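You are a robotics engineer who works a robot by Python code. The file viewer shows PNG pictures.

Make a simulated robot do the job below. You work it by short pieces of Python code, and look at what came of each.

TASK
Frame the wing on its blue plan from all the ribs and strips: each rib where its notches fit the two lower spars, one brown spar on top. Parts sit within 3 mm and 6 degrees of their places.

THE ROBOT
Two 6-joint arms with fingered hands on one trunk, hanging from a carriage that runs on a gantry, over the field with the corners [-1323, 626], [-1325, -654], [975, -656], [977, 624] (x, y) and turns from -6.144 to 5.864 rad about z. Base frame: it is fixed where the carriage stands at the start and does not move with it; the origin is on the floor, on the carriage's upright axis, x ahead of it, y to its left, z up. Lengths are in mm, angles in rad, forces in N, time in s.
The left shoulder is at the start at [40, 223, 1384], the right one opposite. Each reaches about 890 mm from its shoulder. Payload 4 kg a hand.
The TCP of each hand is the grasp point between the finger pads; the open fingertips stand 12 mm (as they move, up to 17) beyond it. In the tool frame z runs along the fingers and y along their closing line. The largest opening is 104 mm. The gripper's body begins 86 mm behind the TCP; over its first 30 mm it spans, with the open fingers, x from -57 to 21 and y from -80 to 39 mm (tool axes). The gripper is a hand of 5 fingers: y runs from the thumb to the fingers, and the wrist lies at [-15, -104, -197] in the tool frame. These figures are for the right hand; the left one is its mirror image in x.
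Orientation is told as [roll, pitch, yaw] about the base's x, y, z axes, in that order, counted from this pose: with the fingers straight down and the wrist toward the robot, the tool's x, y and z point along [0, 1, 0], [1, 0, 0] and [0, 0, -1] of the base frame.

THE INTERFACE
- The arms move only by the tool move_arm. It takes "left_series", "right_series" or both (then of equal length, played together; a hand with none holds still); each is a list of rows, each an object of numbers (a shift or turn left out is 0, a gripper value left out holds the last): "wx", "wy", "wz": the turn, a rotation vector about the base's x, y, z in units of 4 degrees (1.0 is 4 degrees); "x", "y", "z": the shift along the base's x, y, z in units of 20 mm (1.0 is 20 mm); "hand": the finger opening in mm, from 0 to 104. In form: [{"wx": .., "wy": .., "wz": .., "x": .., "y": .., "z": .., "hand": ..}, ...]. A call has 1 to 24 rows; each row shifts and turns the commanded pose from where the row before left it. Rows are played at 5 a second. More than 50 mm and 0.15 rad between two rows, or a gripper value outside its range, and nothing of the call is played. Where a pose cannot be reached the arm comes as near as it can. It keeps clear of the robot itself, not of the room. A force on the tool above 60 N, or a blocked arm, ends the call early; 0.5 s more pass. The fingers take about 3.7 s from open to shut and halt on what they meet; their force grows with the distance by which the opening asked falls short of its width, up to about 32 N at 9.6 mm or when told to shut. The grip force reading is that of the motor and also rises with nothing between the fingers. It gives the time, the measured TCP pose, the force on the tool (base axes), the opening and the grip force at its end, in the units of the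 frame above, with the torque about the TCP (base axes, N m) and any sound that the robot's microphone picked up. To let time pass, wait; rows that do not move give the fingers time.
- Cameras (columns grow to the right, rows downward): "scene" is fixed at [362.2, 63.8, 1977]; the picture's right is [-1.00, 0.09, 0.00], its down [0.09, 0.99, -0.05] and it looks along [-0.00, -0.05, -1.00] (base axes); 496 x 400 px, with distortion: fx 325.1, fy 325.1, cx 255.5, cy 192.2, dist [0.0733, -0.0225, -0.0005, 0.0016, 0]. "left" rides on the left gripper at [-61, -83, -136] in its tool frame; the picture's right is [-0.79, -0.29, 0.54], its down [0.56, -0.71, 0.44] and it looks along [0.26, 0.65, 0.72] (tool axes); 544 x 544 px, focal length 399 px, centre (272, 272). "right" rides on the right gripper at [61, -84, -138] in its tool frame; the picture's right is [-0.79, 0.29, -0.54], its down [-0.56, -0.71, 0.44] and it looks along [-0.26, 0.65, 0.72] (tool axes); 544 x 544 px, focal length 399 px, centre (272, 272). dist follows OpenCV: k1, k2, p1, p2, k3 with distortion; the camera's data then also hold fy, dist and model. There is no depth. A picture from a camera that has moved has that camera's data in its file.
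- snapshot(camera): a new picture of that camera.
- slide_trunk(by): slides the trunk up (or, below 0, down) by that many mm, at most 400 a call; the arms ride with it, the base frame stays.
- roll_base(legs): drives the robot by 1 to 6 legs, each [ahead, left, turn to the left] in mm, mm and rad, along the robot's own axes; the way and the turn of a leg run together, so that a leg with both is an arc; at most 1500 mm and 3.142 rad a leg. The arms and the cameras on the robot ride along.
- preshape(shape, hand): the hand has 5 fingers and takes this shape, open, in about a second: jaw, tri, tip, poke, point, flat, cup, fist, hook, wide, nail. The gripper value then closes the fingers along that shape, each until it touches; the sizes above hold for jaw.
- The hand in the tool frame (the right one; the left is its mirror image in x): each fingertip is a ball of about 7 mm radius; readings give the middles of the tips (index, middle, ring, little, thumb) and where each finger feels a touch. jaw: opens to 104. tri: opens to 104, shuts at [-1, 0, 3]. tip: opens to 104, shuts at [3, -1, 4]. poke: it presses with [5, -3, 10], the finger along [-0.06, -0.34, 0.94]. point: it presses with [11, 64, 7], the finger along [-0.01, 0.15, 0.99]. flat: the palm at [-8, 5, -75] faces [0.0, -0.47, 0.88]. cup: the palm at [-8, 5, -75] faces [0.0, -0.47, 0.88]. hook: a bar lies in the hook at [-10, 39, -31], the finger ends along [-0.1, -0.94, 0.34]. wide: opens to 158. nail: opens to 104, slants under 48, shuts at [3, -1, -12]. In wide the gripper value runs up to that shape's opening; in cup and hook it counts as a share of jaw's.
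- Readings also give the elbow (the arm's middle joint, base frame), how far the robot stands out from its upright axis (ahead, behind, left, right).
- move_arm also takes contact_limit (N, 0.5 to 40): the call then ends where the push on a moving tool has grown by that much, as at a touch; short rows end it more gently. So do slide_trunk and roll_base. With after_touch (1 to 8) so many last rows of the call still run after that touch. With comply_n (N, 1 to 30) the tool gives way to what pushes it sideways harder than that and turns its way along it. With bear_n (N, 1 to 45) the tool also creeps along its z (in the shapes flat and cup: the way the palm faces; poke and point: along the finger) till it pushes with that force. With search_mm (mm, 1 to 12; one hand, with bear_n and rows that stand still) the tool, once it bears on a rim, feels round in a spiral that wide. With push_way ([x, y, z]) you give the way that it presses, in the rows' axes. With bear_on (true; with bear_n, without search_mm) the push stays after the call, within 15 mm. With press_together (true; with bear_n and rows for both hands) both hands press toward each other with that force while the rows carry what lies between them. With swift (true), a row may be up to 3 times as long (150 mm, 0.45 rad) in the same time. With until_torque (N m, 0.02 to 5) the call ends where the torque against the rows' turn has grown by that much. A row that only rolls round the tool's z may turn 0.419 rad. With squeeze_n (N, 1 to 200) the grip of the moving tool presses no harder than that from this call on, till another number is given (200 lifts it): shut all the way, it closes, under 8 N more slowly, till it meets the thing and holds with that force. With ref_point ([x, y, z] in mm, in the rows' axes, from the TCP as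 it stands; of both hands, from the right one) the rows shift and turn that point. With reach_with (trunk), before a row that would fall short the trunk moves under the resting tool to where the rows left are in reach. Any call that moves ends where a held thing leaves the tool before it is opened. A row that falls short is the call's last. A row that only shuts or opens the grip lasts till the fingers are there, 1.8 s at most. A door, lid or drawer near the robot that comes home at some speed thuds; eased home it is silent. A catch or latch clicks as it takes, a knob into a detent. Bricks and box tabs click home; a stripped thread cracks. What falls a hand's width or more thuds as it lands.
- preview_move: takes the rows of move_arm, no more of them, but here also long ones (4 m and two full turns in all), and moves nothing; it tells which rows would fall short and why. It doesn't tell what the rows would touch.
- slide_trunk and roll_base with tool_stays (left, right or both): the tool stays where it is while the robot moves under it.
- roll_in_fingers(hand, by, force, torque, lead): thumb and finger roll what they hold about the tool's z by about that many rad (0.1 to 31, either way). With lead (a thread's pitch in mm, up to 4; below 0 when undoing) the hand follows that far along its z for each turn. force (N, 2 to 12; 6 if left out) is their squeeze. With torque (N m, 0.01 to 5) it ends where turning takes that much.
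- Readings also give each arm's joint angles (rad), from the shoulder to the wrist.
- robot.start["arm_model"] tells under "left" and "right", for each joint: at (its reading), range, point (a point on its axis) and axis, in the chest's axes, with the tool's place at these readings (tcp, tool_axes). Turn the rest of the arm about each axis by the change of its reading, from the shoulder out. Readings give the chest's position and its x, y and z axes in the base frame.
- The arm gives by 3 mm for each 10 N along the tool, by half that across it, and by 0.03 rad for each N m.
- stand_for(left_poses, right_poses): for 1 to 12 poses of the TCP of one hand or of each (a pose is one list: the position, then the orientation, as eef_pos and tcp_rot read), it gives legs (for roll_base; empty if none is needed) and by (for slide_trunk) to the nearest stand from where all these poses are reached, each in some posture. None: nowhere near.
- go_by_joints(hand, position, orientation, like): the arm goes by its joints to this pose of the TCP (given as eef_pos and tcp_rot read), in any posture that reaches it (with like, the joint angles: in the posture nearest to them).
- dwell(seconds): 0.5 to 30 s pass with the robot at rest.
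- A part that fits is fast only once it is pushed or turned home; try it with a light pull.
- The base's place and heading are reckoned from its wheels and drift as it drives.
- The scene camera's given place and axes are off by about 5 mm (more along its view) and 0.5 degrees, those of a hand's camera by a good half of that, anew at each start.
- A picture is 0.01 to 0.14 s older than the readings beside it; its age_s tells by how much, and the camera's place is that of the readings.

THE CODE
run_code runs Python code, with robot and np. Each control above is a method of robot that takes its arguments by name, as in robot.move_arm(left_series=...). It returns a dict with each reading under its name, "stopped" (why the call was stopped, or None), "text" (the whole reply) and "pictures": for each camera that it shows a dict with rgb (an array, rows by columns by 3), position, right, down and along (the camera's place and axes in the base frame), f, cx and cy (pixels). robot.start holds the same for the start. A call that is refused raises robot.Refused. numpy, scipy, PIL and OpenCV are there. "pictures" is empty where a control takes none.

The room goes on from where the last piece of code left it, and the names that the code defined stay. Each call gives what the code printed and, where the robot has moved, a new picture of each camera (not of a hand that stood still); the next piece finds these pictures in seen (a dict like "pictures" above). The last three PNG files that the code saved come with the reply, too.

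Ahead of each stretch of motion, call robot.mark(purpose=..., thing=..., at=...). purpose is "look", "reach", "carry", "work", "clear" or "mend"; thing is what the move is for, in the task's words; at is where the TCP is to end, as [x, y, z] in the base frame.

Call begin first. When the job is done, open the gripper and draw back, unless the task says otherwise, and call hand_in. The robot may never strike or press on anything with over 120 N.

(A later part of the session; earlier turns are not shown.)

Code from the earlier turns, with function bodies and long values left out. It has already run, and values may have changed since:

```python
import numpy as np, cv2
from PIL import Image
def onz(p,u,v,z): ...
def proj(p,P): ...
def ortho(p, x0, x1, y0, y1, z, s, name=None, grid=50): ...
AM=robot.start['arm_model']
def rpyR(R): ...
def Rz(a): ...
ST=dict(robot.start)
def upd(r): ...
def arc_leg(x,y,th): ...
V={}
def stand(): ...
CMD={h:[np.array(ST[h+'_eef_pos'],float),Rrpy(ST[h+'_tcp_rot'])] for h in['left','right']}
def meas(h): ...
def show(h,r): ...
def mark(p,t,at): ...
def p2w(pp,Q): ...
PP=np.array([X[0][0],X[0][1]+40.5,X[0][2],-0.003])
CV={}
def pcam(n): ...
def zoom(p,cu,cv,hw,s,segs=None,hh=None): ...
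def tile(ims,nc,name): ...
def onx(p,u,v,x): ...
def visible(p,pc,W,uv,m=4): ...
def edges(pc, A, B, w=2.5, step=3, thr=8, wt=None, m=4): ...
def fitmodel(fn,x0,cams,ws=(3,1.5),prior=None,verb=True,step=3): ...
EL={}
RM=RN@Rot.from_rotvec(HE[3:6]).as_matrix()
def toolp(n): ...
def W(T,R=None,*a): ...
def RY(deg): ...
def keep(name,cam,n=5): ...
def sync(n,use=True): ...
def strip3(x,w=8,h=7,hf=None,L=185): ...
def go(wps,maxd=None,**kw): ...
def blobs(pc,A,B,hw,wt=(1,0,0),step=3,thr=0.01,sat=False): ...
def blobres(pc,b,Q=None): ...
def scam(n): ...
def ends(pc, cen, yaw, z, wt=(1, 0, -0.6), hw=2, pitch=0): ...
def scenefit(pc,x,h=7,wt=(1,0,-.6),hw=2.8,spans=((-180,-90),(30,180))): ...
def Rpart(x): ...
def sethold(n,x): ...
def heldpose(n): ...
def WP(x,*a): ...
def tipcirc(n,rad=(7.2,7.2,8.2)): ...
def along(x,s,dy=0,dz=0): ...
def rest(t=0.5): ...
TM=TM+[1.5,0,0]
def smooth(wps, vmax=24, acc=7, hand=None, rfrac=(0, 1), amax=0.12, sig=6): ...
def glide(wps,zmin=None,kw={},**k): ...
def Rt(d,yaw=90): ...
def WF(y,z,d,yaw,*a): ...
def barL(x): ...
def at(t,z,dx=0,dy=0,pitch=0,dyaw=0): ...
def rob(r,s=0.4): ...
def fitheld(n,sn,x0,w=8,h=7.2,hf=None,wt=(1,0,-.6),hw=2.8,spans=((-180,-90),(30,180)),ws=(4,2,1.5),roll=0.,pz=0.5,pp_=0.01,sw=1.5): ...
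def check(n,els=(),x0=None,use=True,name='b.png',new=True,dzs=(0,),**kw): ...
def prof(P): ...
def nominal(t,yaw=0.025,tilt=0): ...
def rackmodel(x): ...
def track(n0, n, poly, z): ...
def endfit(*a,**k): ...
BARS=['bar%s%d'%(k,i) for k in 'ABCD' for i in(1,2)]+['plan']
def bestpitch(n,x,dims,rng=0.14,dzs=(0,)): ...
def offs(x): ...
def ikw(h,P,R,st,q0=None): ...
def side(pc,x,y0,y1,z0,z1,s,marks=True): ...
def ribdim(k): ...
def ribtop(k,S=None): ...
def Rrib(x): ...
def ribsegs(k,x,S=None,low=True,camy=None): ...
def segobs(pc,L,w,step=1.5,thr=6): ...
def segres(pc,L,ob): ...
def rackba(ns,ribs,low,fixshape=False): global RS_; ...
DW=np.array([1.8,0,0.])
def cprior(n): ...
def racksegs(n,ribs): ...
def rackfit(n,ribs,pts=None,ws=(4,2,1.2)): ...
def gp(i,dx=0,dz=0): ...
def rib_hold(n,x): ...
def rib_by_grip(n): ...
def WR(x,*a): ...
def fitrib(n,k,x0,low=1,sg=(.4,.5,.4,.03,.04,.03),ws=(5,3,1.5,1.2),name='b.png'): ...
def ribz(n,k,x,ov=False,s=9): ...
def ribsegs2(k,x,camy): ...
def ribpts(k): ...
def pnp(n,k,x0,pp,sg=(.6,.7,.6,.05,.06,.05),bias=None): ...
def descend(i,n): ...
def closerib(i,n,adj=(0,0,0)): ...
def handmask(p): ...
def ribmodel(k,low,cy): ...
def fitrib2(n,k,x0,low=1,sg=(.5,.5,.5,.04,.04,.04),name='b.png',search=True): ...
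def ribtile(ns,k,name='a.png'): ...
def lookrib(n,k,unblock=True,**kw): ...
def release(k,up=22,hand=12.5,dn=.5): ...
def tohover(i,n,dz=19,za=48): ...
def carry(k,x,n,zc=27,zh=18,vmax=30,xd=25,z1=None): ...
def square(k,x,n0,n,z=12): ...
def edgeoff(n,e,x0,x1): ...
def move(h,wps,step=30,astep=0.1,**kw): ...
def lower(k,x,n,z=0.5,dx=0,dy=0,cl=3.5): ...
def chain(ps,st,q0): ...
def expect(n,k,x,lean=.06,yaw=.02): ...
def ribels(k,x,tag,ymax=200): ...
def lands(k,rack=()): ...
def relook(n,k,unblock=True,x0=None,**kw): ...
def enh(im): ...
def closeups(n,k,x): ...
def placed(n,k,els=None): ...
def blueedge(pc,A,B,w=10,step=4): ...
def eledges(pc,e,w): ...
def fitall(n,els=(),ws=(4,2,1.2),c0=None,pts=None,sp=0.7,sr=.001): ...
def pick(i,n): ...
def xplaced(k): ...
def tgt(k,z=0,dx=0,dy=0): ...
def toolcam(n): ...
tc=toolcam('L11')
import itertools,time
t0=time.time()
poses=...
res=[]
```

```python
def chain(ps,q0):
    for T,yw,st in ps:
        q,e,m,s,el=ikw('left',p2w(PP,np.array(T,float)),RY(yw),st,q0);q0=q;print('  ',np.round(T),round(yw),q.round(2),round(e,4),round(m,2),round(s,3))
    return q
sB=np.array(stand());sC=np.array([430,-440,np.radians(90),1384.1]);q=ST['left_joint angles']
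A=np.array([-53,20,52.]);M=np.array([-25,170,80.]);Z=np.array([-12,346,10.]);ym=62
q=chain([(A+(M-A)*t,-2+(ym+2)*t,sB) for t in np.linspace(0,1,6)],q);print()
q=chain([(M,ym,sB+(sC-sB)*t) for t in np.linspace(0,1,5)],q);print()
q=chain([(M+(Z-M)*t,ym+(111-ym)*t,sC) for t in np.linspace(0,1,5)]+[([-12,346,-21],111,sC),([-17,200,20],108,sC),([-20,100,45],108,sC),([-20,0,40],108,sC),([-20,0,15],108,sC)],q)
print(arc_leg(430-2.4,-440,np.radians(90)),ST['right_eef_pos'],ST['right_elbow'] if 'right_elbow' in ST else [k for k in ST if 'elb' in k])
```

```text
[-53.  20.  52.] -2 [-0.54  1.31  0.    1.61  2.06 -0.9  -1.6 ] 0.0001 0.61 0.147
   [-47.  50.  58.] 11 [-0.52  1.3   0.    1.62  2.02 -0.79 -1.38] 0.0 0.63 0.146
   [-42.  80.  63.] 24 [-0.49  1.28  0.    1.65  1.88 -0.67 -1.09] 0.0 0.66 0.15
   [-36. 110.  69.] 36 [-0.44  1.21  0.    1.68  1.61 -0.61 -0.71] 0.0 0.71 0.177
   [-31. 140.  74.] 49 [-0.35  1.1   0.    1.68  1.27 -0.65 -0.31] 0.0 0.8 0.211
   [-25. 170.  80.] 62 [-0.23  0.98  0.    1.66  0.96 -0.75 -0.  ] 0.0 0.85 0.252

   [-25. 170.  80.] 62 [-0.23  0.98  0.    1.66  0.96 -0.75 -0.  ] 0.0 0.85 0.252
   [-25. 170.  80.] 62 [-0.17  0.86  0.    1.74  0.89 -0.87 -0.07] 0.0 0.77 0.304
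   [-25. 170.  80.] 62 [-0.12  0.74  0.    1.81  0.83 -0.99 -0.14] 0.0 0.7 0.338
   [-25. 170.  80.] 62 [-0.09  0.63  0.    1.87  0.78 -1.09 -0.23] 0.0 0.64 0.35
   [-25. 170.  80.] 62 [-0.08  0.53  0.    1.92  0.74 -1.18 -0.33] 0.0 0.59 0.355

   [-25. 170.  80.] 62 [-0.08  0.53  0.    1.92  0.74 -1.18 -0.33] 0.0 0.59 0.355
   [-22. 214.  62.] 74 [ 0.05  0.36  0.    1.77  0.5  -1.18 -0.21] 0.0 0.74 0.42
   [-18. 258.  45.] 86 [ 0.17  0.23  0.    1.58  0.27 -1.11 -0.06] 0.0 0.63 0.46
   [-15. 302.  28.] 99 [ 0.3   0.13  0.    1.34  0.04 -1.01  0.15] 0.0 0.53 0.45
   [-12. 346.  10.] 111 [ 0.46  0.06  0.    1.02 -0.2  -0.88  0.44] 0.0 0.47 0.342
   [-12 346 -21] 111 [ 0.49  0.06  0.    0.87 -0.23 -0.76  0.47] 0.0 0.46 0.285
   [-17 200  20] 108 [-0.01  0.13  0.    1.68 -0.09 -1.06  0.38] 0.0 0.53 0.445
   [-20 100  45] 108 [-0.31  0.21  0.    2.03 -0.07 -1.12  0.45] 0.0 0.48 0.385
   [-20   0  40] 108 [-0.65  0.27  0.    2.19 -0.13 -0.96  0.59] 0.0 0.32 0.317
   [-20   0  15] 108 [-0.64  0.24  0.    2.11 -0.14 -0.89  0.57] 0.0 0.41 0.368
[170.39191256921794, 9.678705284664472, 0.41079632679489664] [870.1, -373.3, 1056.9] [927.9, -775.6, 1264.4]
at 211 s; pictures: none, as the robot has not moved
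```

```python
mark('reach','brown spar for the top',p2w(PP,np.array([-12,346,-20.])))
glide([W([-50,30,64],RY(0)),W(M,RY(62))],vmax=26,acc=7,zmin=50)
r=upd(robot.preshape(shape='nail',hand='left'));show('left',r)
m0=meas('left')
r=upd(robot.roll_base(legs=[arc_leg(430-2.4,-440,np.radians(90))],tool_stays='left'));show('left',r);print(m0[0],meas('left')[0],stand(),ST['right_eef_pos'])
```

```text
13 rows [[-52.7, 21.9, 54.6], [-43.1, 68.4, 68.4], [-31.7, 132.2, 75.7], [-25.0, 170.0, 80.0]]
t 214.1 stopped: None | pos [72.3, 11.3, 922.9] rot [-0.004, -0.002, 1.082] | cmd [ 77.   11.1 920.5] [-0.003 -0.001  1.08 ]
  F [0.4, 0.4, -0.4] T [0.03, 0.02, -0.01] open 12.1 grip 0.1 
  tips [[-7.0, 12.7, 3.9], [9.9, 12.7, 3.9], [26.6, -7.0, -54.9], [41.9, -8.7, -62.0], [-0.2, -13.4, 3.3]] 
  q [-0.241, 0.995, 0.0, 1.663, 0.983, -0.733, 0.0] chest [404.9, -607.7, 1384.1]
  > left joints allow a turn about the tool's z of: [1.745, -2.618]
t 215.0 stopped: None | pos [72.0, 11.2, 922.8] rot [-0.003, -0.002, 1.082] | cmd [ 77.   11.1 920.5] [-0.003 -0.001  1.08 ]
  F [-0.5, 0.2, 0.1] T [-0.02, 0.0, -0.01] open 96.9 grip 0.1 
  tips [[-11.4, 55.5, 4.6], [10.5, -3.3, -44.6], [26.6, -7.0, -54.9], [41.9, -8.7, -62.0], [-0.5, -59.8, 2.0]] 
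  q [-0.243, 0.995, 0.0, 1.663, 0.983, -0.733, 0.0] chest [404.9, -607.7, 1384.1]
t 219.3 stopped: None | pos [73.7, 14.4, 921.8] rot [-0.004, -0.001, 1.083] | cmd [ 77.   11.1 920.5] [-0.003 -0.001  1.08 ]
  F [-0.2, 0.1, 0.2] T [0.02, -0.02, 0.02] open 97.5 grip 0.1 
  tips [[-11.4, 55.5, 4.6], [9.7, -2.1, -47.2], [26.6, -7.0, -54.9], [41.9, -8.7, -62.0], [-0.5, -59.8, 2.0]] 
  q [-0.08, 0.545, 0.0, 1.923, 0.757, -1.178, -0.318] chest [430.8, -434.4, 1384.7]
[ 72.   11.2 922.8] [ 73.7  14.4 921.8] (430.8, -434.4, np.float64(1.5695963273708962), 1384.7) [765.4, -36.1, 1059.2]
at 220 s; pictures: scene, right, left
```

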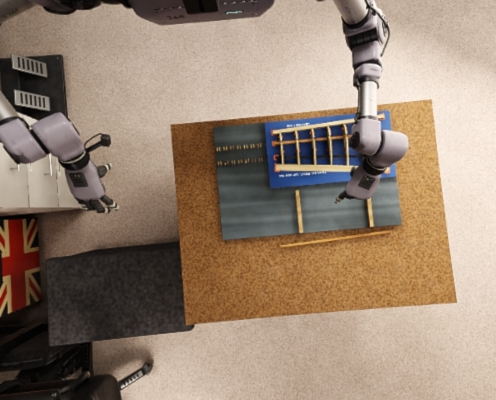

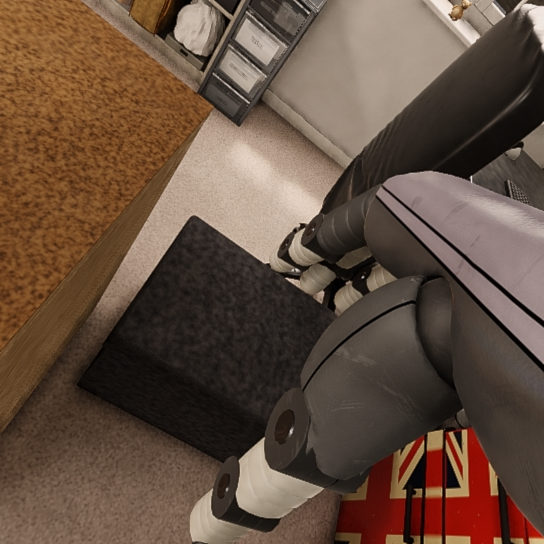

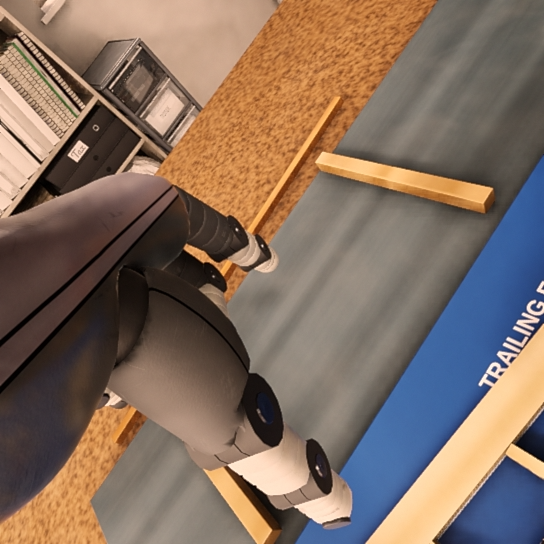

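```python
CMD['left'][0]=CMD['left'][0]+meas('left')[0]-m0[0]
keep('L99','left',6);keep('S99','scene',8)
print({e:[np.round(q,1).tolist() for q in EL[e]] for e in BARS},[e for e in EL if '_' not in e],DW)
fitall('L99',BARS[:8]+['planB','tF'],c0=cprior('L99'),sp=2.5,ws=(8,5,3,2,1.2));sync('L99',False)
pc=pcam('L99');Image.fromarray(zoom(pc,272,272,272,2.2,[EL[e] for e in BARS[:8]+['planB','tF']]+strip3([9,346.8,-16,.0524,0],L=190))).save('a.png')
tile([zoom(pc,335,105,22,14),zoom(pc,124,432,22,14),zoom(pc,325,160,22,14),zoom(pc,484,198,22,14)],2,'b.png')
```

```text
{'barA1': [[129.6, 257.0, -2.0], [129.6, 308.0, -2.0]], 'barA2': [[129.6, 170.0, -2.0], [129.6, 226.0, -2.0]], 'barB1': [[117.7, 257.0, -2.0], [117.7, 308.0, -2.0]], 'barB2': [[117.7, 170.0, -2.0], [117.7, 226.0, -2.0]], 'barC1': [[-121.3, 257.0, -2.0], [-121.3, 308.0, -2.0]], 'barC2': [[-121.3, 170.0, -2.0], [-121.3, 226.0, -2.0]], 'barD1': [[-109.4, 257.0, -2.0], [-109.4, 308.0, -2.0]], 'barD2': [[-109.4, 170.0, -2.0], [-109.4, 226.0, -2.0]], 'plan': [[-180.0, 152.6, -0.3], [180.0, 152.8, -0.3]]} ['brF', 'brN', 'blF', 'blN', 'leF', 'leN', 'plan', 'bar0', 'bar1', 'bar2', 'teF', 'teN', 'teT', 'bar3', 'barL', 'barL2', 'barA1', 'barA2', 'barB1', 'barB2', 'barC1', 'barC2', 'barD1', 'barD2', 'leT', 'mF', 'mN', 'mT', 'kF', 'kN', 'kT', 'tF', 'tN', 'tT', 'lF', 'lN', 'lT', 'planR', 'planF', 'planB', 'planL'] [1.8 0.  0. ]
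L99 0 417 rms 0.14 [ 1.215 -0.271 -9.008] [ 4.846  3.629 -1.105]
L99 tool in plan [-24.119 173.768  77.911] [-0.439  0.132 62.179] | minus cmd [-2.347  0.747 -0.453] [-5.108 -2.2    3.863] | minus read [ 1.776  0.332 -2.585] [-2.394 -2.007 -0.32 ]
at 230 s; pictures: a.png, b.png
```

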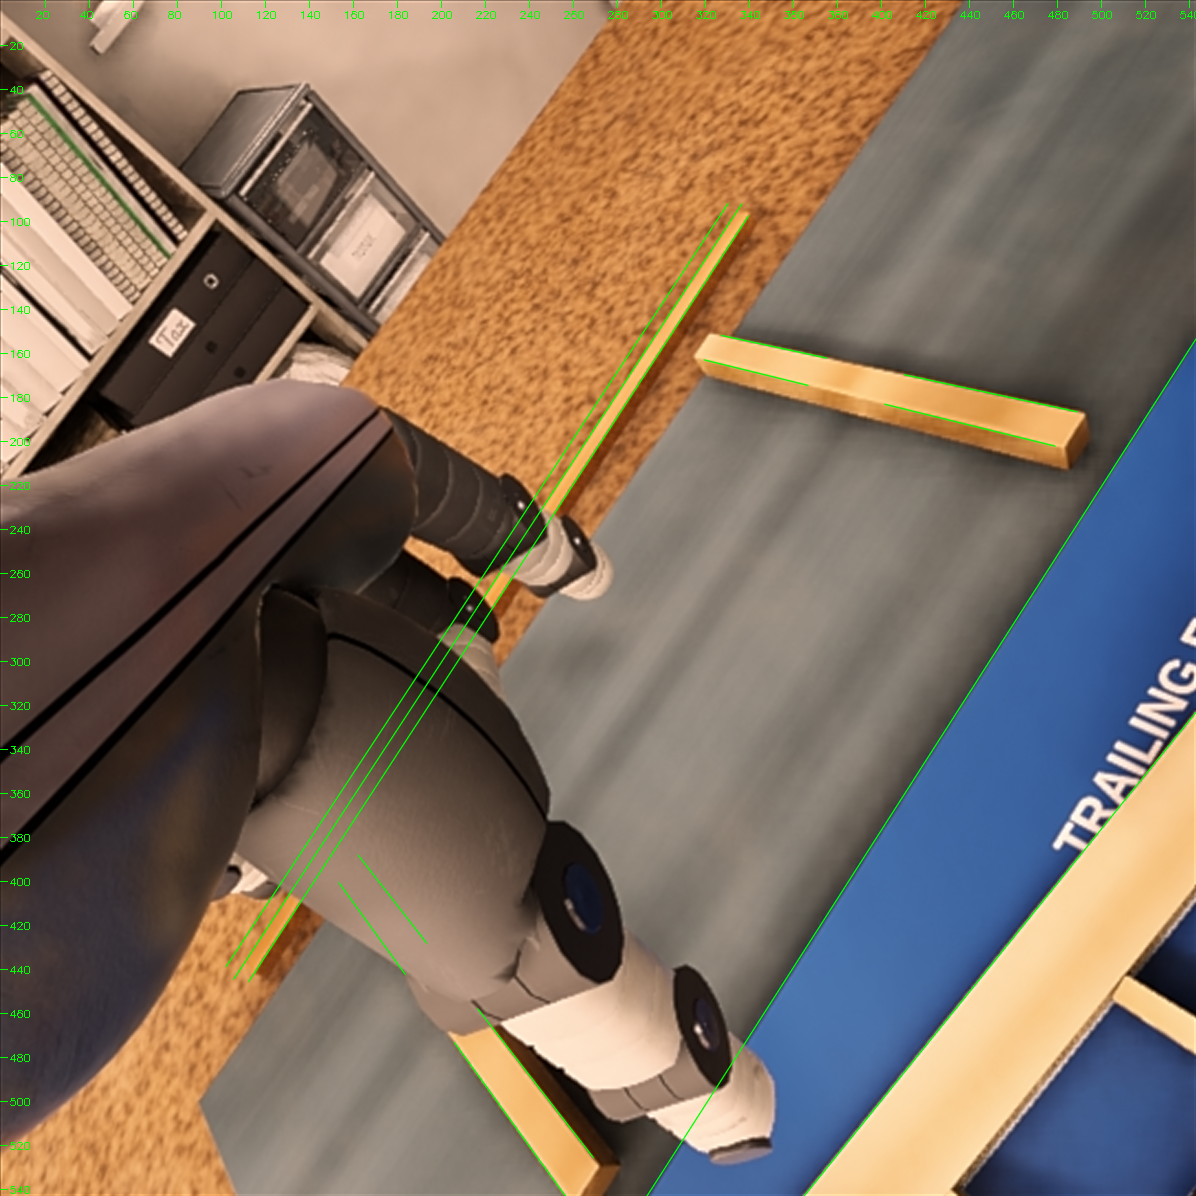

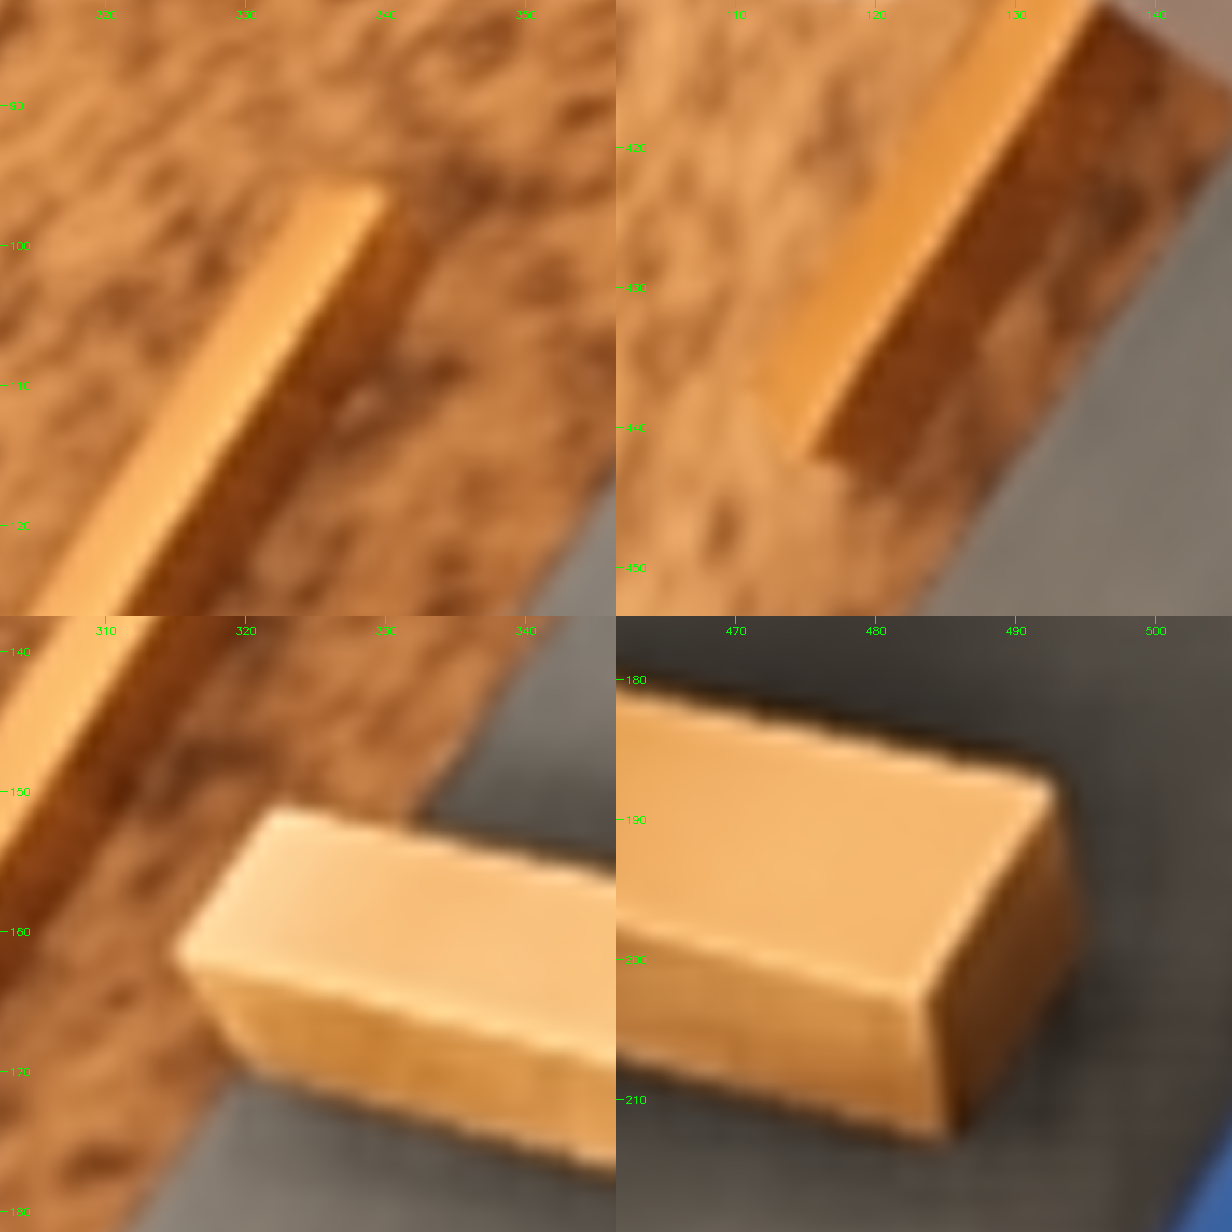

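```python
for z in(-7,-8.8,-11,-13):
    a=onz(pc,340.3,96.2,z);b=onz(pc,114.8,442,z);print(z,a,b,np.linalg.norm(a-b),(a+b)/2,np.arctan2(*(a-b)[[1,0]]))
print('bar',[onz(pc,u,v,-2).round(1) for u,v in((321.8,151),(314.7,161.6),(493,187.3),(483.5,203))],onz(pc,485.7,213.2,-14),onz(pc,320.2,170,-14))
print('mat corner',onz(pc,90.5,500.5,-14),onz(pc,427,2,-14),onz(pc,228,303,-14))
u=edges(pc,[-200,312,-14],[380,312,-14],8,4,4,[1,0,-1]);u2=edges(pc,[-200,312,-14],[380,312,-14],8,4,4,[-1,0,1]);u=max(u,u2,key=len);P=np.array([onz(pc,a,b,-14) for a,b in u]);print(P[::8].round(1))
```

```text
-7 [192.682 342.51   -7.   ] [-170.759  323.16    -7.   ] 363.95650430678603 [ 10.962 332.835  -7.   ] 0.05318957301550364
-8.8 [194.269 344.676  -8.8  ] [-172.018  325.175   -8.8  ] 366.806082408877 [ 11.125 334.925  -8.8  ] 0.05318957301550359
-11 [196.208 347.324 -11.   ] [-173.557  327.637  -11.   ] 370.2889000892103 [ 11.326 337.481 -11.   ] 0.05318957301550345
-13 [197.971 349.731 -13.   ] [-174.956  329.876  -13.   ] 373.4550979804224 [ 11.508 339.803 -13.   ] 0.05318957301550359
bar [array([129.4, 314.3,  -2. ]), array([117.9, 314. ,  -2. ]), array([129.7, 167.8,  -2. ]), array([117.9, 167.5,  -2. ])] [118.197 168.056 -14.   ] [118.055 314.983 -14.   ]
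mat corner [-218.47   314.356  -14.   ] [314.705 326.575 -14.   ] [-24.204 314.478 -14.   ]
[[-201.2  315.3  -14. ]
 [-168.9  315.5  -14. ]
 [  50.2  315.7  -14. ]
 [  82.8  316.3  -14. ]
 [ 115.2  316.1  -14. ]
 [ 164.   316.3  -14. ]
 [ 196.5  316.2  -14. ]
 [ 229.   316.2  -14. ]
 [ 261.5  316.2  -14. ]
 [ 294.2  316.6  -14. ]]
at 230 s; pictures: none, as the robot has not moved
```

```python
p11=pcam('L11');tile([zoom(p11,418,16,22,14),zoom(pcam('L76'),372,398,22,14),zoom(pcam('L94'),412,432,22,14),zoom(pcam('L76'),500,440,22,14)],2,'b.png')
for z in(-16,-17,-18):
    a=onz(pc,340.3,96.2,z);b=onz(pc,114.8,442,z);print(z,a,b,np.linalg.norm(a-b),(a+b)/2)
```

```text
-16 [200.616 353.341 -16.   ] [-177.054  333.234  -16.   ] 378.20439481724065 [ 11.781 343.288 -16.   ]
-17 [201.497 354.545 -17.   ] [-177.753  334.354  -17.   ] 379.78749376284674 [ 11.872 344.449 -17.   ]
-18 [202.379 355.748 -18.   ] [-178.452  335.473  -18.   ] 381.3705927084527 [ 11.963 345.611 -18.   ]
at 230 s; pictures: b.png
```

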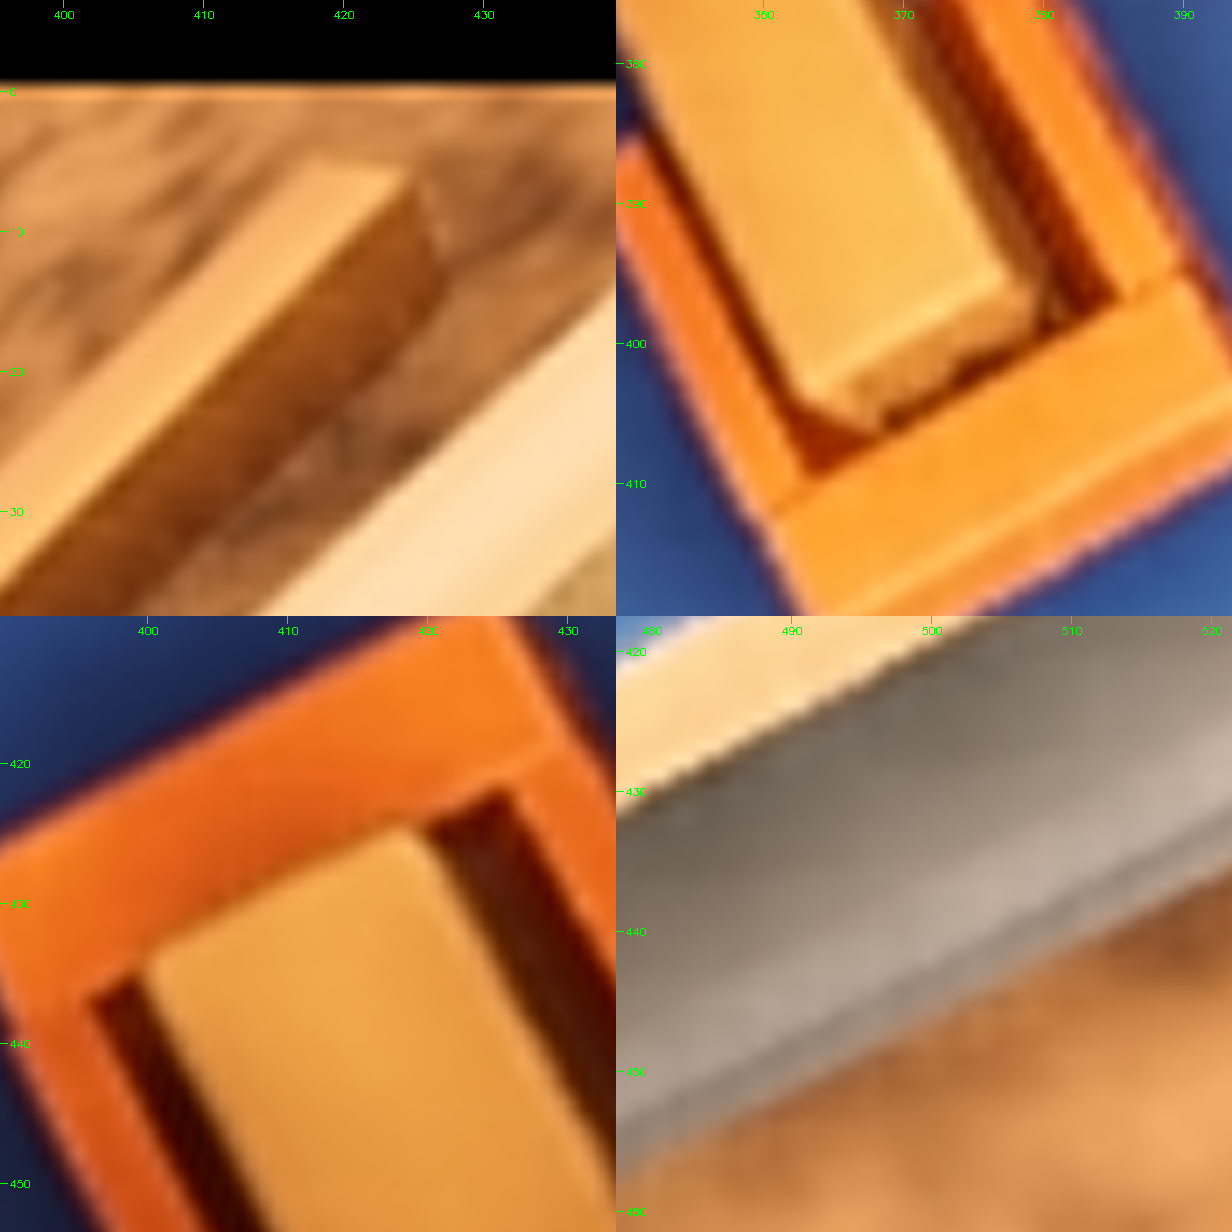

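```python
print('lower root',onz(pcam('L76'),362.8,404,7.2),onz(pcam('L76'),377.3,395.3,7.2),'tip',onz(pcam('L94'),399.5,434.3,7.2),onz(pcam('L94'),418.8,424,7.2))
for z in(-8.8,-13,-17,-20):print(z,onz(p11,425,5.5,z),onz(pc,340.3,96.2,z),onz(p11,417.5,4.8,z))
print(p11['position'],pc['position'])
print('mat edge',onz(pcam('L76'),500,443,-14),onz(pcam('L76'),500,446.5,-14),onz(pcam('L76'),500,446.5,-16),onz(pcam('L76'),500,446.5,-20))
E=np.array([[200,353,-15.],[-177,334,-15.]])
for n in V:
    if n in CV and V[n].get('cam')!='scene':
        q=pcam(n);uv=proj(q,E);ok=visible(q,q,E,uv)
        if ok.any():print(n,q['position'].round(),uv.round().tolist(),ok)
```

```text
lower root [-189.229    3.754    7.2  ] [-189.182   -3.945    7.2  ] tip [189.72    3.306   7.2  ] [189.769  -4.381   7.2  ]
-8.8 [195.093 343.404  -8.8  ] [194.269 344.676  -8.8  ] [194.037 350.67   -8.8  ]
-13 [198.674 349.774 -13.   ] [197.971 349.731 -13.   ] [197.593 357.209 -13.   ]
-17 [202.084 355.84  -17.   ] [201.497 354.545 -17.   ] [200.98  363.437 -17.   ]
-20 [204.641 360.391 -20.   ] [204.142 358.155 -20.   ] [203.52  368.108 -20.   ]
[ 41.215  69.64  171.701] [ -9.971  65.82  222.901]
mat edge [-222.58   -35.012  -14.   ] [-223.655  -34.219  -14.   ] [-223.287  -34.157  -16.   ] [-222.55   -34.031  -20.   ]
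L4 [ 65.  13. 205.] [[417.0, 20.0], [119.0, 279.0]] [ True False]
L5 [ 67.  96. 167.] [[465.0, 9.0], [80.0, 326.0]] [ True False]
L9 [ 51.  82. 151.] [[386.0, 8.0], [44.0, 369.0]] [ True False]
L10 [ 54.  25. 179.] [[375.0, 21.0], [81.0, 318.0]] [ True False]
L19 [ 44.  79. 174.] [[414.0, 37.0], [60.0, 348.0]] [ True False]
L26 [ 67.  74. 127.] [[518.0, 89.0], [123.0, 382.0]] [ True False]
L35 [ 49.   1. 157.] [[355.0, 11.0], [65.0, 304.0]] [ True False]
L43 [  38. -141.  165.] [[371.0, -60.0], [113.0, 165.0]] [False  True]
L44 [  41. -137.  165.] [[386.0, -67.0], [120.0, 158.0]] [False  True]
L45 [  41. -138.  159.] [[372.0, -67.0], [110.0, 162.0]] [False  True]
L46 [  40. -139.  156.] [[375.0, -71.0], [109.0, 156.0]] [False  True]
L47 [  40. -140.  156.] [[374.0, -72.0], [109.0, 155.0]] [False  True]
L99 [-10.  66. 223.] [[340.0, 96.0], [114.0, 441.0]] [ True  True]
at 230 s; pictures: none, as the robot has not moved
```

```python
sync('L99')
glide([W([-11,320,18],RY(111)),W([-9.3,345,2],RY(111))],vmax=15,acc=5,hand=18,zmin=0)
keep('L100','left',5)
```

```text
L99 tool in plan [-24.119 173.768  77.911] [-0.439  0.132 62.179] | minus cmd [-2.347  0.747 -0.453] [-5.108 -2.2    3.863] | minus read [ 1.776  0.332 -2.585] [-2.394 -2.007 -0.32 ]
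  16 rows [[-23.8, 176.8, 76.7], [-18.7, 234.7, 53.0], [-12.8, 299.5, 26.4], [-9.3, 345.0, 2.0]]
t 235.7 stopped: None | pos [89.1, 185.6, 846.6] rot [0.0, -0.001, 1.93] | cmd [ 93.7 185.6 843.6] [ 0.    -0.006  1.932]
  F [0.1, 0.1, -0.8] T [0.01, 0.02, -0.01] open 19.5 grip 0.0 
  tips [[-7.0, 16.5, -11.9], [10.2, -4.0, -46.5], [26.6, -7.0, -54.9], [41.6, -8.8, -61.2], [-0.7, -16.9, -13.1]] 
  q [0.442, 0.068, 0.0, 1.035, -0.192, -0.871, 0.429] chest [430.7, -434.8, 1384.7]
  > left joints allow a turn about the tool's z of: [1.222, -1.047]
at 236 s; pictures: scene, left
```

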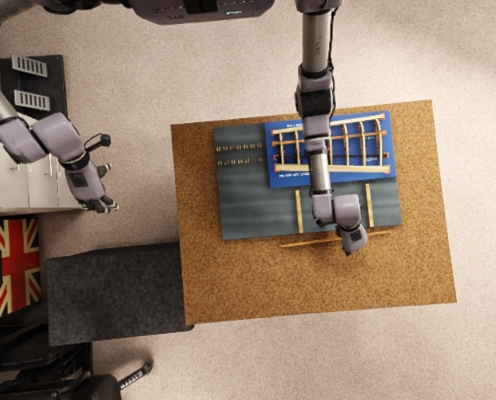

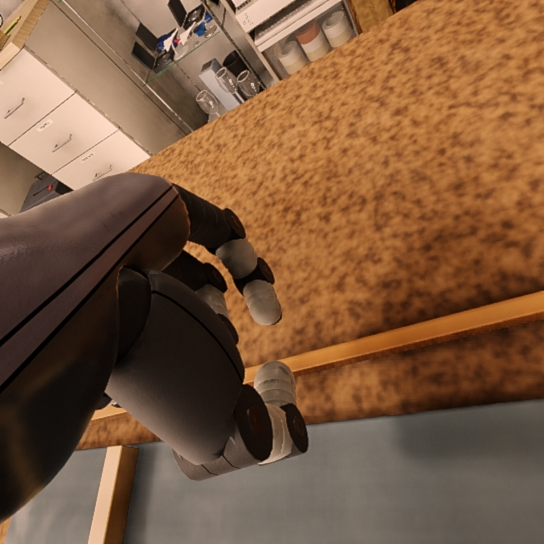

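```python
NAILM=np.array([(0,170),(150,170),(180,183),(238,210),(275,270),(284,322),(262,330),(246,345),(250,375),(258,362),(290,360),(300,400),(311,450),(262,468),(195,482),(165,440),(112,405),(0,520)],np.float32)
V['L100']['hp']=NAILM
EL['matB']=(np.array([-210,315.3,-14.]),np.array([300,316.5,-14.]))
fitall('L100',['barC1','barD1','barC2','barD2','matB'],c0=cprior('L100'),sp=.8,ws=(6,3,2,1.2));sync('L100',False)
p100=pcam('L100')
def fn(x): return strip3([11.7,x[0],x[1],x[2],0],x[3],x[4],L=180)
for z0 in(-18,-21,-24):
    y0=onz(pc,340.3,96.2,z0+7.2)[1]/2+onz(pc,114.8,442,z0+7.2)[1]/2+4
    print(z0,y0,proj(p100,[strip3([11.7,y0,z0,.0532,0],L=40)[2][1]]))
Image.fromarray(zoom(p100,410,350,135,4.4,strip3([11.7,345,-21,.0532,0],L=190)+[EL['matB']],hh=90)).save('a.png')
```

```text
L100 0 125 rms 0.24 [  1.17   -0.571 -10.512] [ 3.377  4.023 -1.564]
L100 tool in plan [ -9.245 343.333   3.142] [ -0.063   0.123 110.672] | minus cmd [-2.292 -0.92   0.689] [-6.738 -3.975 -1.858] | minus read [ 1.878 -0.522 -1.816] [-1.037 -2.192 -0.169]
-18 341.24825646784853 [[425.933 346.895]]
-21 344.7325496695926 [[426.214 340.95 ]]
-24 348.21684287133655 [[426.482 335.289]]
at 236 s; pictures: a.png
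```

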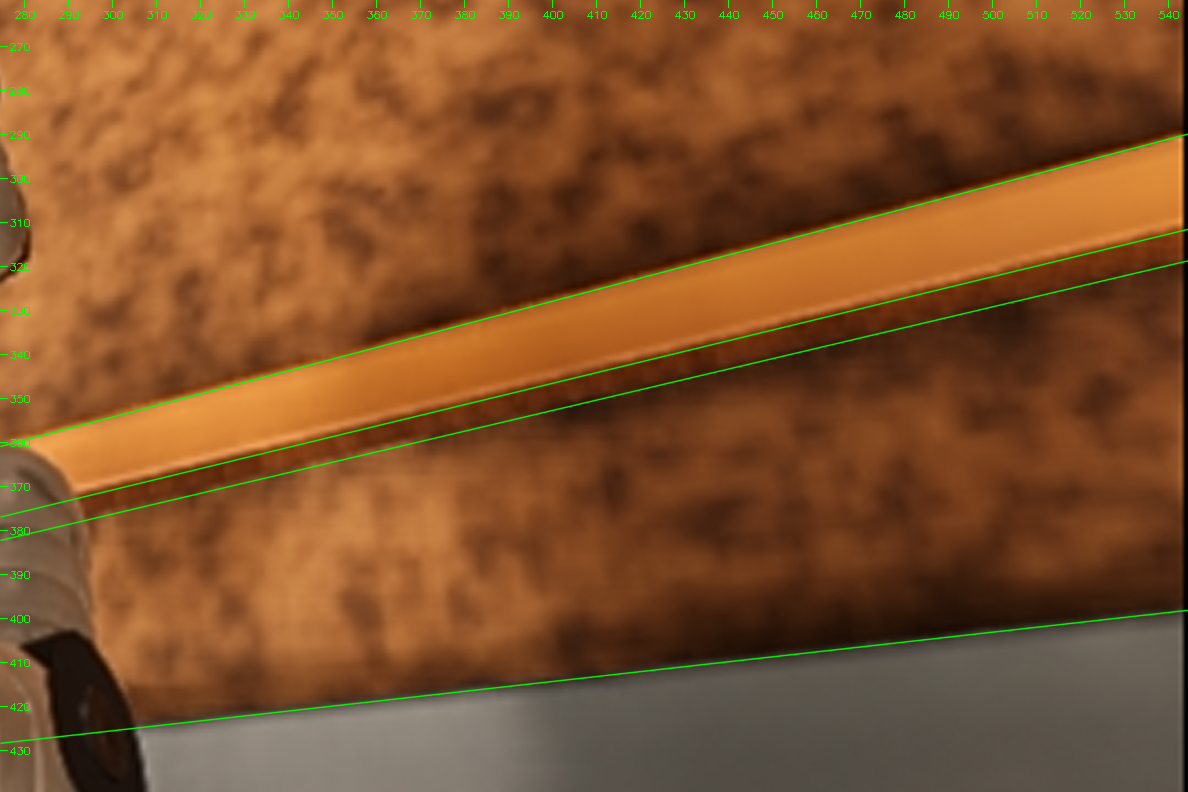

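```python
V['L99']['hp']=np.array([(0,170),(150,170),(180,183),(238,210),(282,255),(270,280),(232,300),(255,370),(285,415),(325,440),(358,500),(345,532),(300,530),(200,470),(135,408),(105,405),(0,520)],np.float32);pc=pcam('L99')
def fn(x):
    S=strip3([11.7,x[0],x[1],x[2],0],8,7.2,L=182);return [S[0],S[2]]
xs=fitmodel(fn,[345.4,-21.5,.0532],[pc,p100],ws=(2,1.5,1.2))
def fn1(x): return [strip3([11.7,x[0],x[1],x[2],0],8,7.2,L=182)[2]]
fitmodel(fn1,[345.4,-21.5,.0532],[pc,p100],ws=(2,1.5,1.2))
# cork texture: best matching table height
def flat(p,z):
    o=ortho(p,30,130,372,440,z,1.5,None,0).astype(np.float32).mean(2);return cv2.GaussianBlur(o,(0,0),1.5)-cv2.GaussianBlur(o,(0,0),8)
for z in np.arange(-25,-17,1.):
    a,b=flat(pc,z),flat(p100,z);m=cv2.matchTemplate(a,b[12:-12,12:-12],cv2.TM_CCOEFF_NORMED);i=np.unravel_index(m.argmax(),m.shape);print(z,m[12,12].round(2),m.max().round(2),(np.array(i[::-1])-12)/1.5)
```

```text
fit [345.775 -22.1     0.052] n [53, 56, 35, 37] med 0.1
  fit [345.891 -22.164   0.052] n [56, 36] med 0.07
-25.0 0.13 0.26 [ 1.333 -2.   ]
-24.0 0.21 0.26 [ 0.667 -1.333]
-23.0 0.26 0.26 [0.667 0.   ]
-22.0 0.27 0.27 [0. 0.]
-21.0 0.23 0.27 [-0.667  0.667]
-20.0 0.18 0.27 [-0.667  1.333]
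-19.0 0.11 0.27 [-1.333  2.   ]
-18.0 0.05 0.28 [-1.333  2.667]
at 236 s; pictures: none, as the robot has not moved
```

```python
sync('L100')
mark('reach','brown spar for the top',W([-9.5,364,-25.4])[0])
go([W([-10.5,349,-12],RY(111),None,5),W([-10.5,349.5,-22.8],RY(111),None,4),W([-10,360.5,-24],RY(108),None,3),W([-9.5,364,-25.2],RY(107),None,2.5)],maxd=40,contact_limit=3)
def tableview(n,x0=None):
    keep(n,'left',3);V[n]['hp']=NAILM
    fitall(n,['barC1','barD1','barC2','barD2','matB'],c0=cprior(n),sp=.8,ws=(6,3,2,1.2));sync(n)
    Image.fromarray(zoom(pcam(n),300,350,90,6.5)).save('a.png')
tableview('L101')
```

```text
L100 tool in plan [ -9.245 343.333   3.142] [ -0.063   0.123 110.672] | minus cmd [-2.292 -0.92   0.689] [-6.738 -3.975 -1.858] | minus read [ 1.878 -0.522 -1.816] [-1.037 -2.192 -0.169]
  to plan [ -8.2 349.9 -12.7] delta [ -1.2   5.7 -15.1]
  to plan [ -8.2 350.4 -23.5] delta [  0.    0.5 -10.8]
  to plan [ -7.7 361.4 -24.7] delta [ 0.5 11.  -1.2]
  to plan [ -7.2 364.9 -25.9] delta [ 0.5  3.5 -1.2]
t 238.6 stopped: None | pos [91.0, 206.1, 818.1] rot [-0.003, -0.002, 1.872] | cmd [ 93.5 206.2 815.3] [ 0.002 -0.008  1.868]
  F [-0.1, 0.3, 0.5] T [-0.01, 0.02, 0.03] open 19.5 grip 0.0 
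  tips [[-7.0, 16.5, -11.9], [10.2, -4.0, -46.5], [26.6, -7.0, -54.9], [41.6, -8.8, -61.2], [-0.7, -16.9, -13.1]] 
  q [0.55, 0.072, 0.0, 0.764, -0.169, -0.696, 0.382] chest [430.7, -434.8, 1384.7]
  > left joints allow a turn about the tool's z of: [0.698, -0.698]
L101 0 79 rms 0.31 [  1.021   1.607 -12.189] [3.969 4.718 0.788]
L101 tool in plan [ -8.167 362.777 -25.112] [ -0.187   0.018 107.344] | minus cmd [-0.959 -2.144  0.777] [-6.062 -7.212  4.142] | minus read [ 1.463 -2.409 -1.525] [-1.261 -1.269 -1.369]
at 239 s; pictures: scene, left, a.png
```

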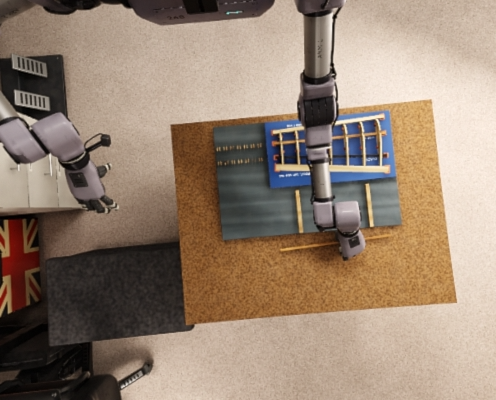

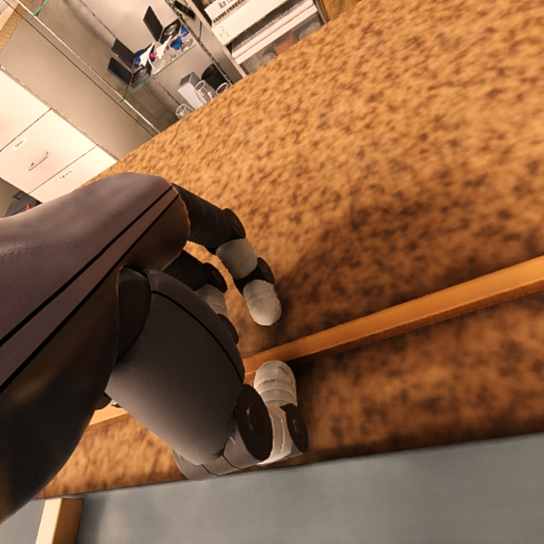

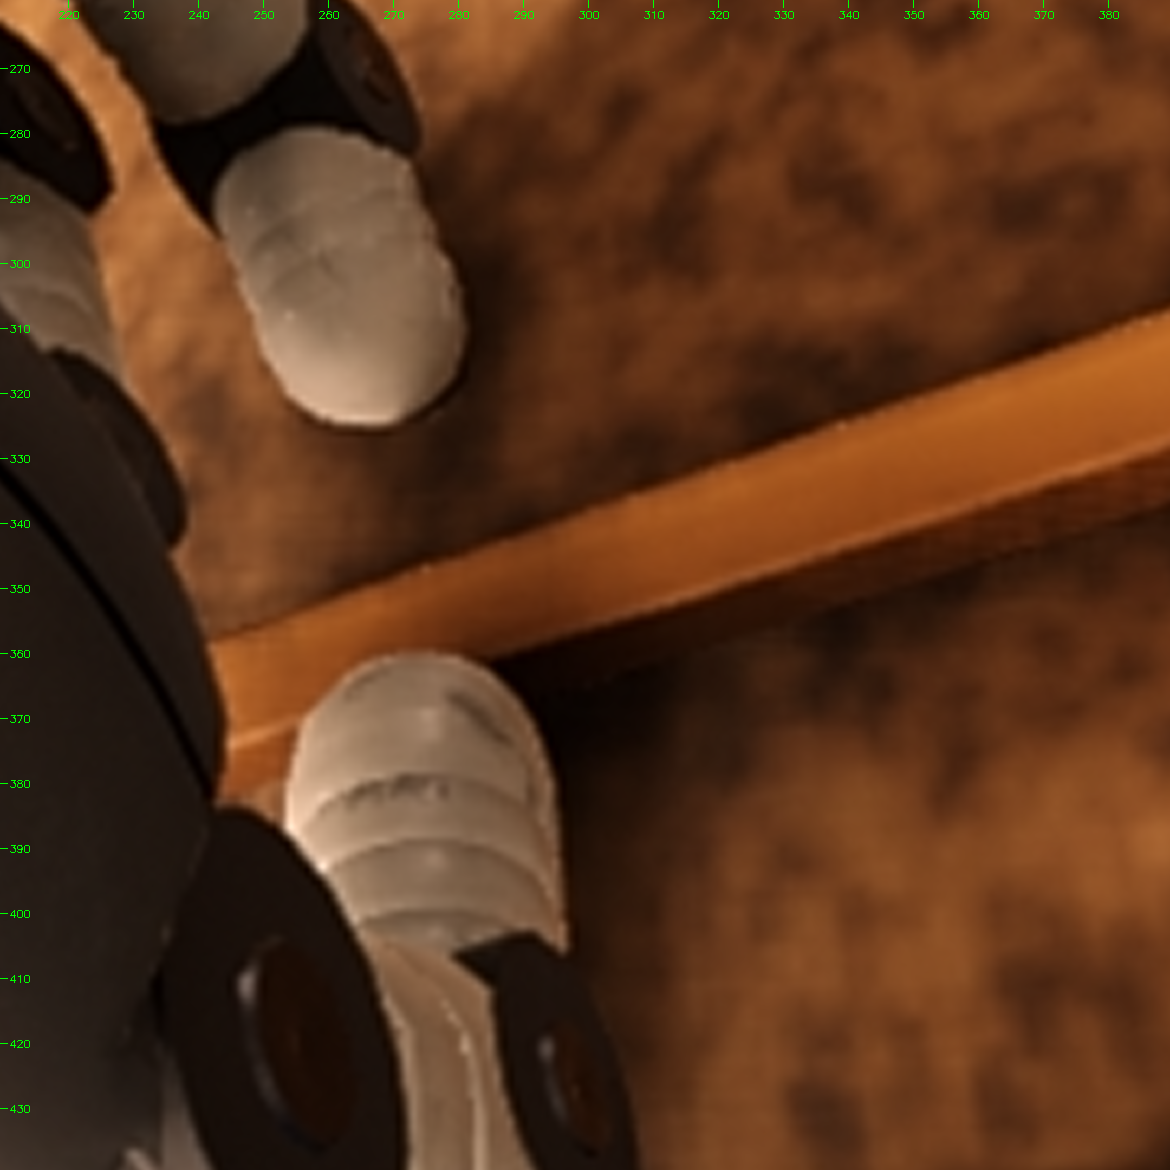

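```python
p=pcam('L101')
a=onz(p,290,360,-14.9);b=onz(p,388,327,-14.9);print(a,b)
def fn(x):
    S=strip3([11.6,x[0],-22.1,x[1],0],x[2],7.2,L=182);return [S[0],S[2]]
yw=np.arctan2(*(b-a)[[1,0]]);xs=fitmodel(fn,[a[1]+4+(11.6-a[0])*yw,yw,8],[p],ws=(4,2,1.2))
T,R=toolp('L101');xsp=np.array([11.6,xs[0],-22.1,xs[1],0]);print('in tool',R.T@(xsp[:3]-T),np.degrees(rpyR(R)[2]-xs[1]))
tc=toolcam('L101');print('index',[onz(tc,265,309,z).round(1) for z in(-11,-12,-13)],'thumb',[onz(tc,274,379.5,z).round(1) for z in(-12,-13,-14)])
```

```text
[  4.536 354.144 -14.9  ] [ 45.724 356.779 -14.9  ]
  fit [358.343   0.05    7.844] n [37, 33] med 0.12
in tool [-17.556 -10.126  -2.951] 104.47419831741459
index [array([ -7.3,  16. , -11. ]), array([ -7.7,  15.2, -12. ]), array([ -8.2,  14.4, -13. ])] thumb [array([ -1. , -16.7, -12. ]), array([ -1.5, -17.2, -13. ]), array([ -1.9, -17.8, -14. ])]
at 239 s; pictures: none, as the robot has not moved
```

```python
m0=meas('left');z0=CMD['left'][0][2]
w=W([-10.8,361.6,-25.3],RY(110.8))
r=move('left',[w,w,w,w],astep=.04,bear_n=3)
assert not r['stopped']
w=(CMD['left'][0],CMD['left'][1],0)
r=move('left',[w,w,w],bear_n=3,squeeze_n=5)
CMD['left'][0][2]=z0+meas('left')[0][2]-m0[0][2]-0.9
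tableview('L102')
```

```text
t 239.8 stopped: None | pos [85.7, 205.9, 814.3] rot [0.001, -0.008, 1.926] | cmd [ 90.9 205.1 815.1] [ 0.005 -0.008  1.928]
  F [0.2, -0.3, 3.4] T [0.0, -0.05, -0.03] open 19.3 grip 0.0 
  tips [[-7.0, 16.4, -12.2], [10.2, -4.0, -46.5], [26.6, -7.0, -54.9], [41.6, -8.8, -61.2], [-0.9, -16.5, -13.7]] 
  q [0.559, 0.066, 0.0, 0.726, -0.241, -0.679, 0.482] chest [430.7, -434.8, 1384.8]
  > left_mean force: [-0.2, -0.28, 1.7]
  > left_touch: [[-7.9, 13.9, -4.4], -, -, -, [-5.1, -12.8, -5.4]]
  > right_mean force: [0.08, 0.34, 0.16]
  > left joints allow a turn about the tool's z of: [0.873, -0.698]
t 241.5 stopped: None | pos [85.5, 206.3, 814.3] rot [0.001, -0.008, 1.926] | cmd [ 90.9 205.1 815.1] [ 0.005 -0.008  1.928]
  F [0.5, 1.0, 2.9] T [0.03, 0.02, 0.05] open 4.9 grip 5.0 
  tips [[-5.6, 7.3, -11.4], [9.0, -3.2, -54.1], [26.5, -6.8, -60.7], [42.1, -9.3, -67.4], [0.0, -12.1, -14.1]] 
  q [0.559, 0.066, 0.0, 0.724, -0.243, -0.677, 0.483] chest [430.6, -434.6, 1384.7]
  > left_mean force: [0.1, 0.55, 2.55]
  > left_touch: [[-5.2, 3.9, -8.4], -, -, -, [-2.3, -6.0, -11.8]]
  > right_mean force: [-0.23, -0.05, -0.36]
  > left joints allow a turn about the tool's z of: [0.873, -0.698]
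L102 0 80 rms 0.17 [  0.025  -0.166 -11.68 ] [ 3.103  3.612 -1.026]
L102 tool in plan [-11.691 363.291 -28.32 ] [  0.012  -0.139 110.67 ] | minus cmd [-1.851 -0.452  2.269] [-3.883 -6.151  1.867] | minus read [ 2.164 -1.393 -0.741] [-2.417 -2.153  1.776]
at 242 s; pictures: scene, left, a.png
```

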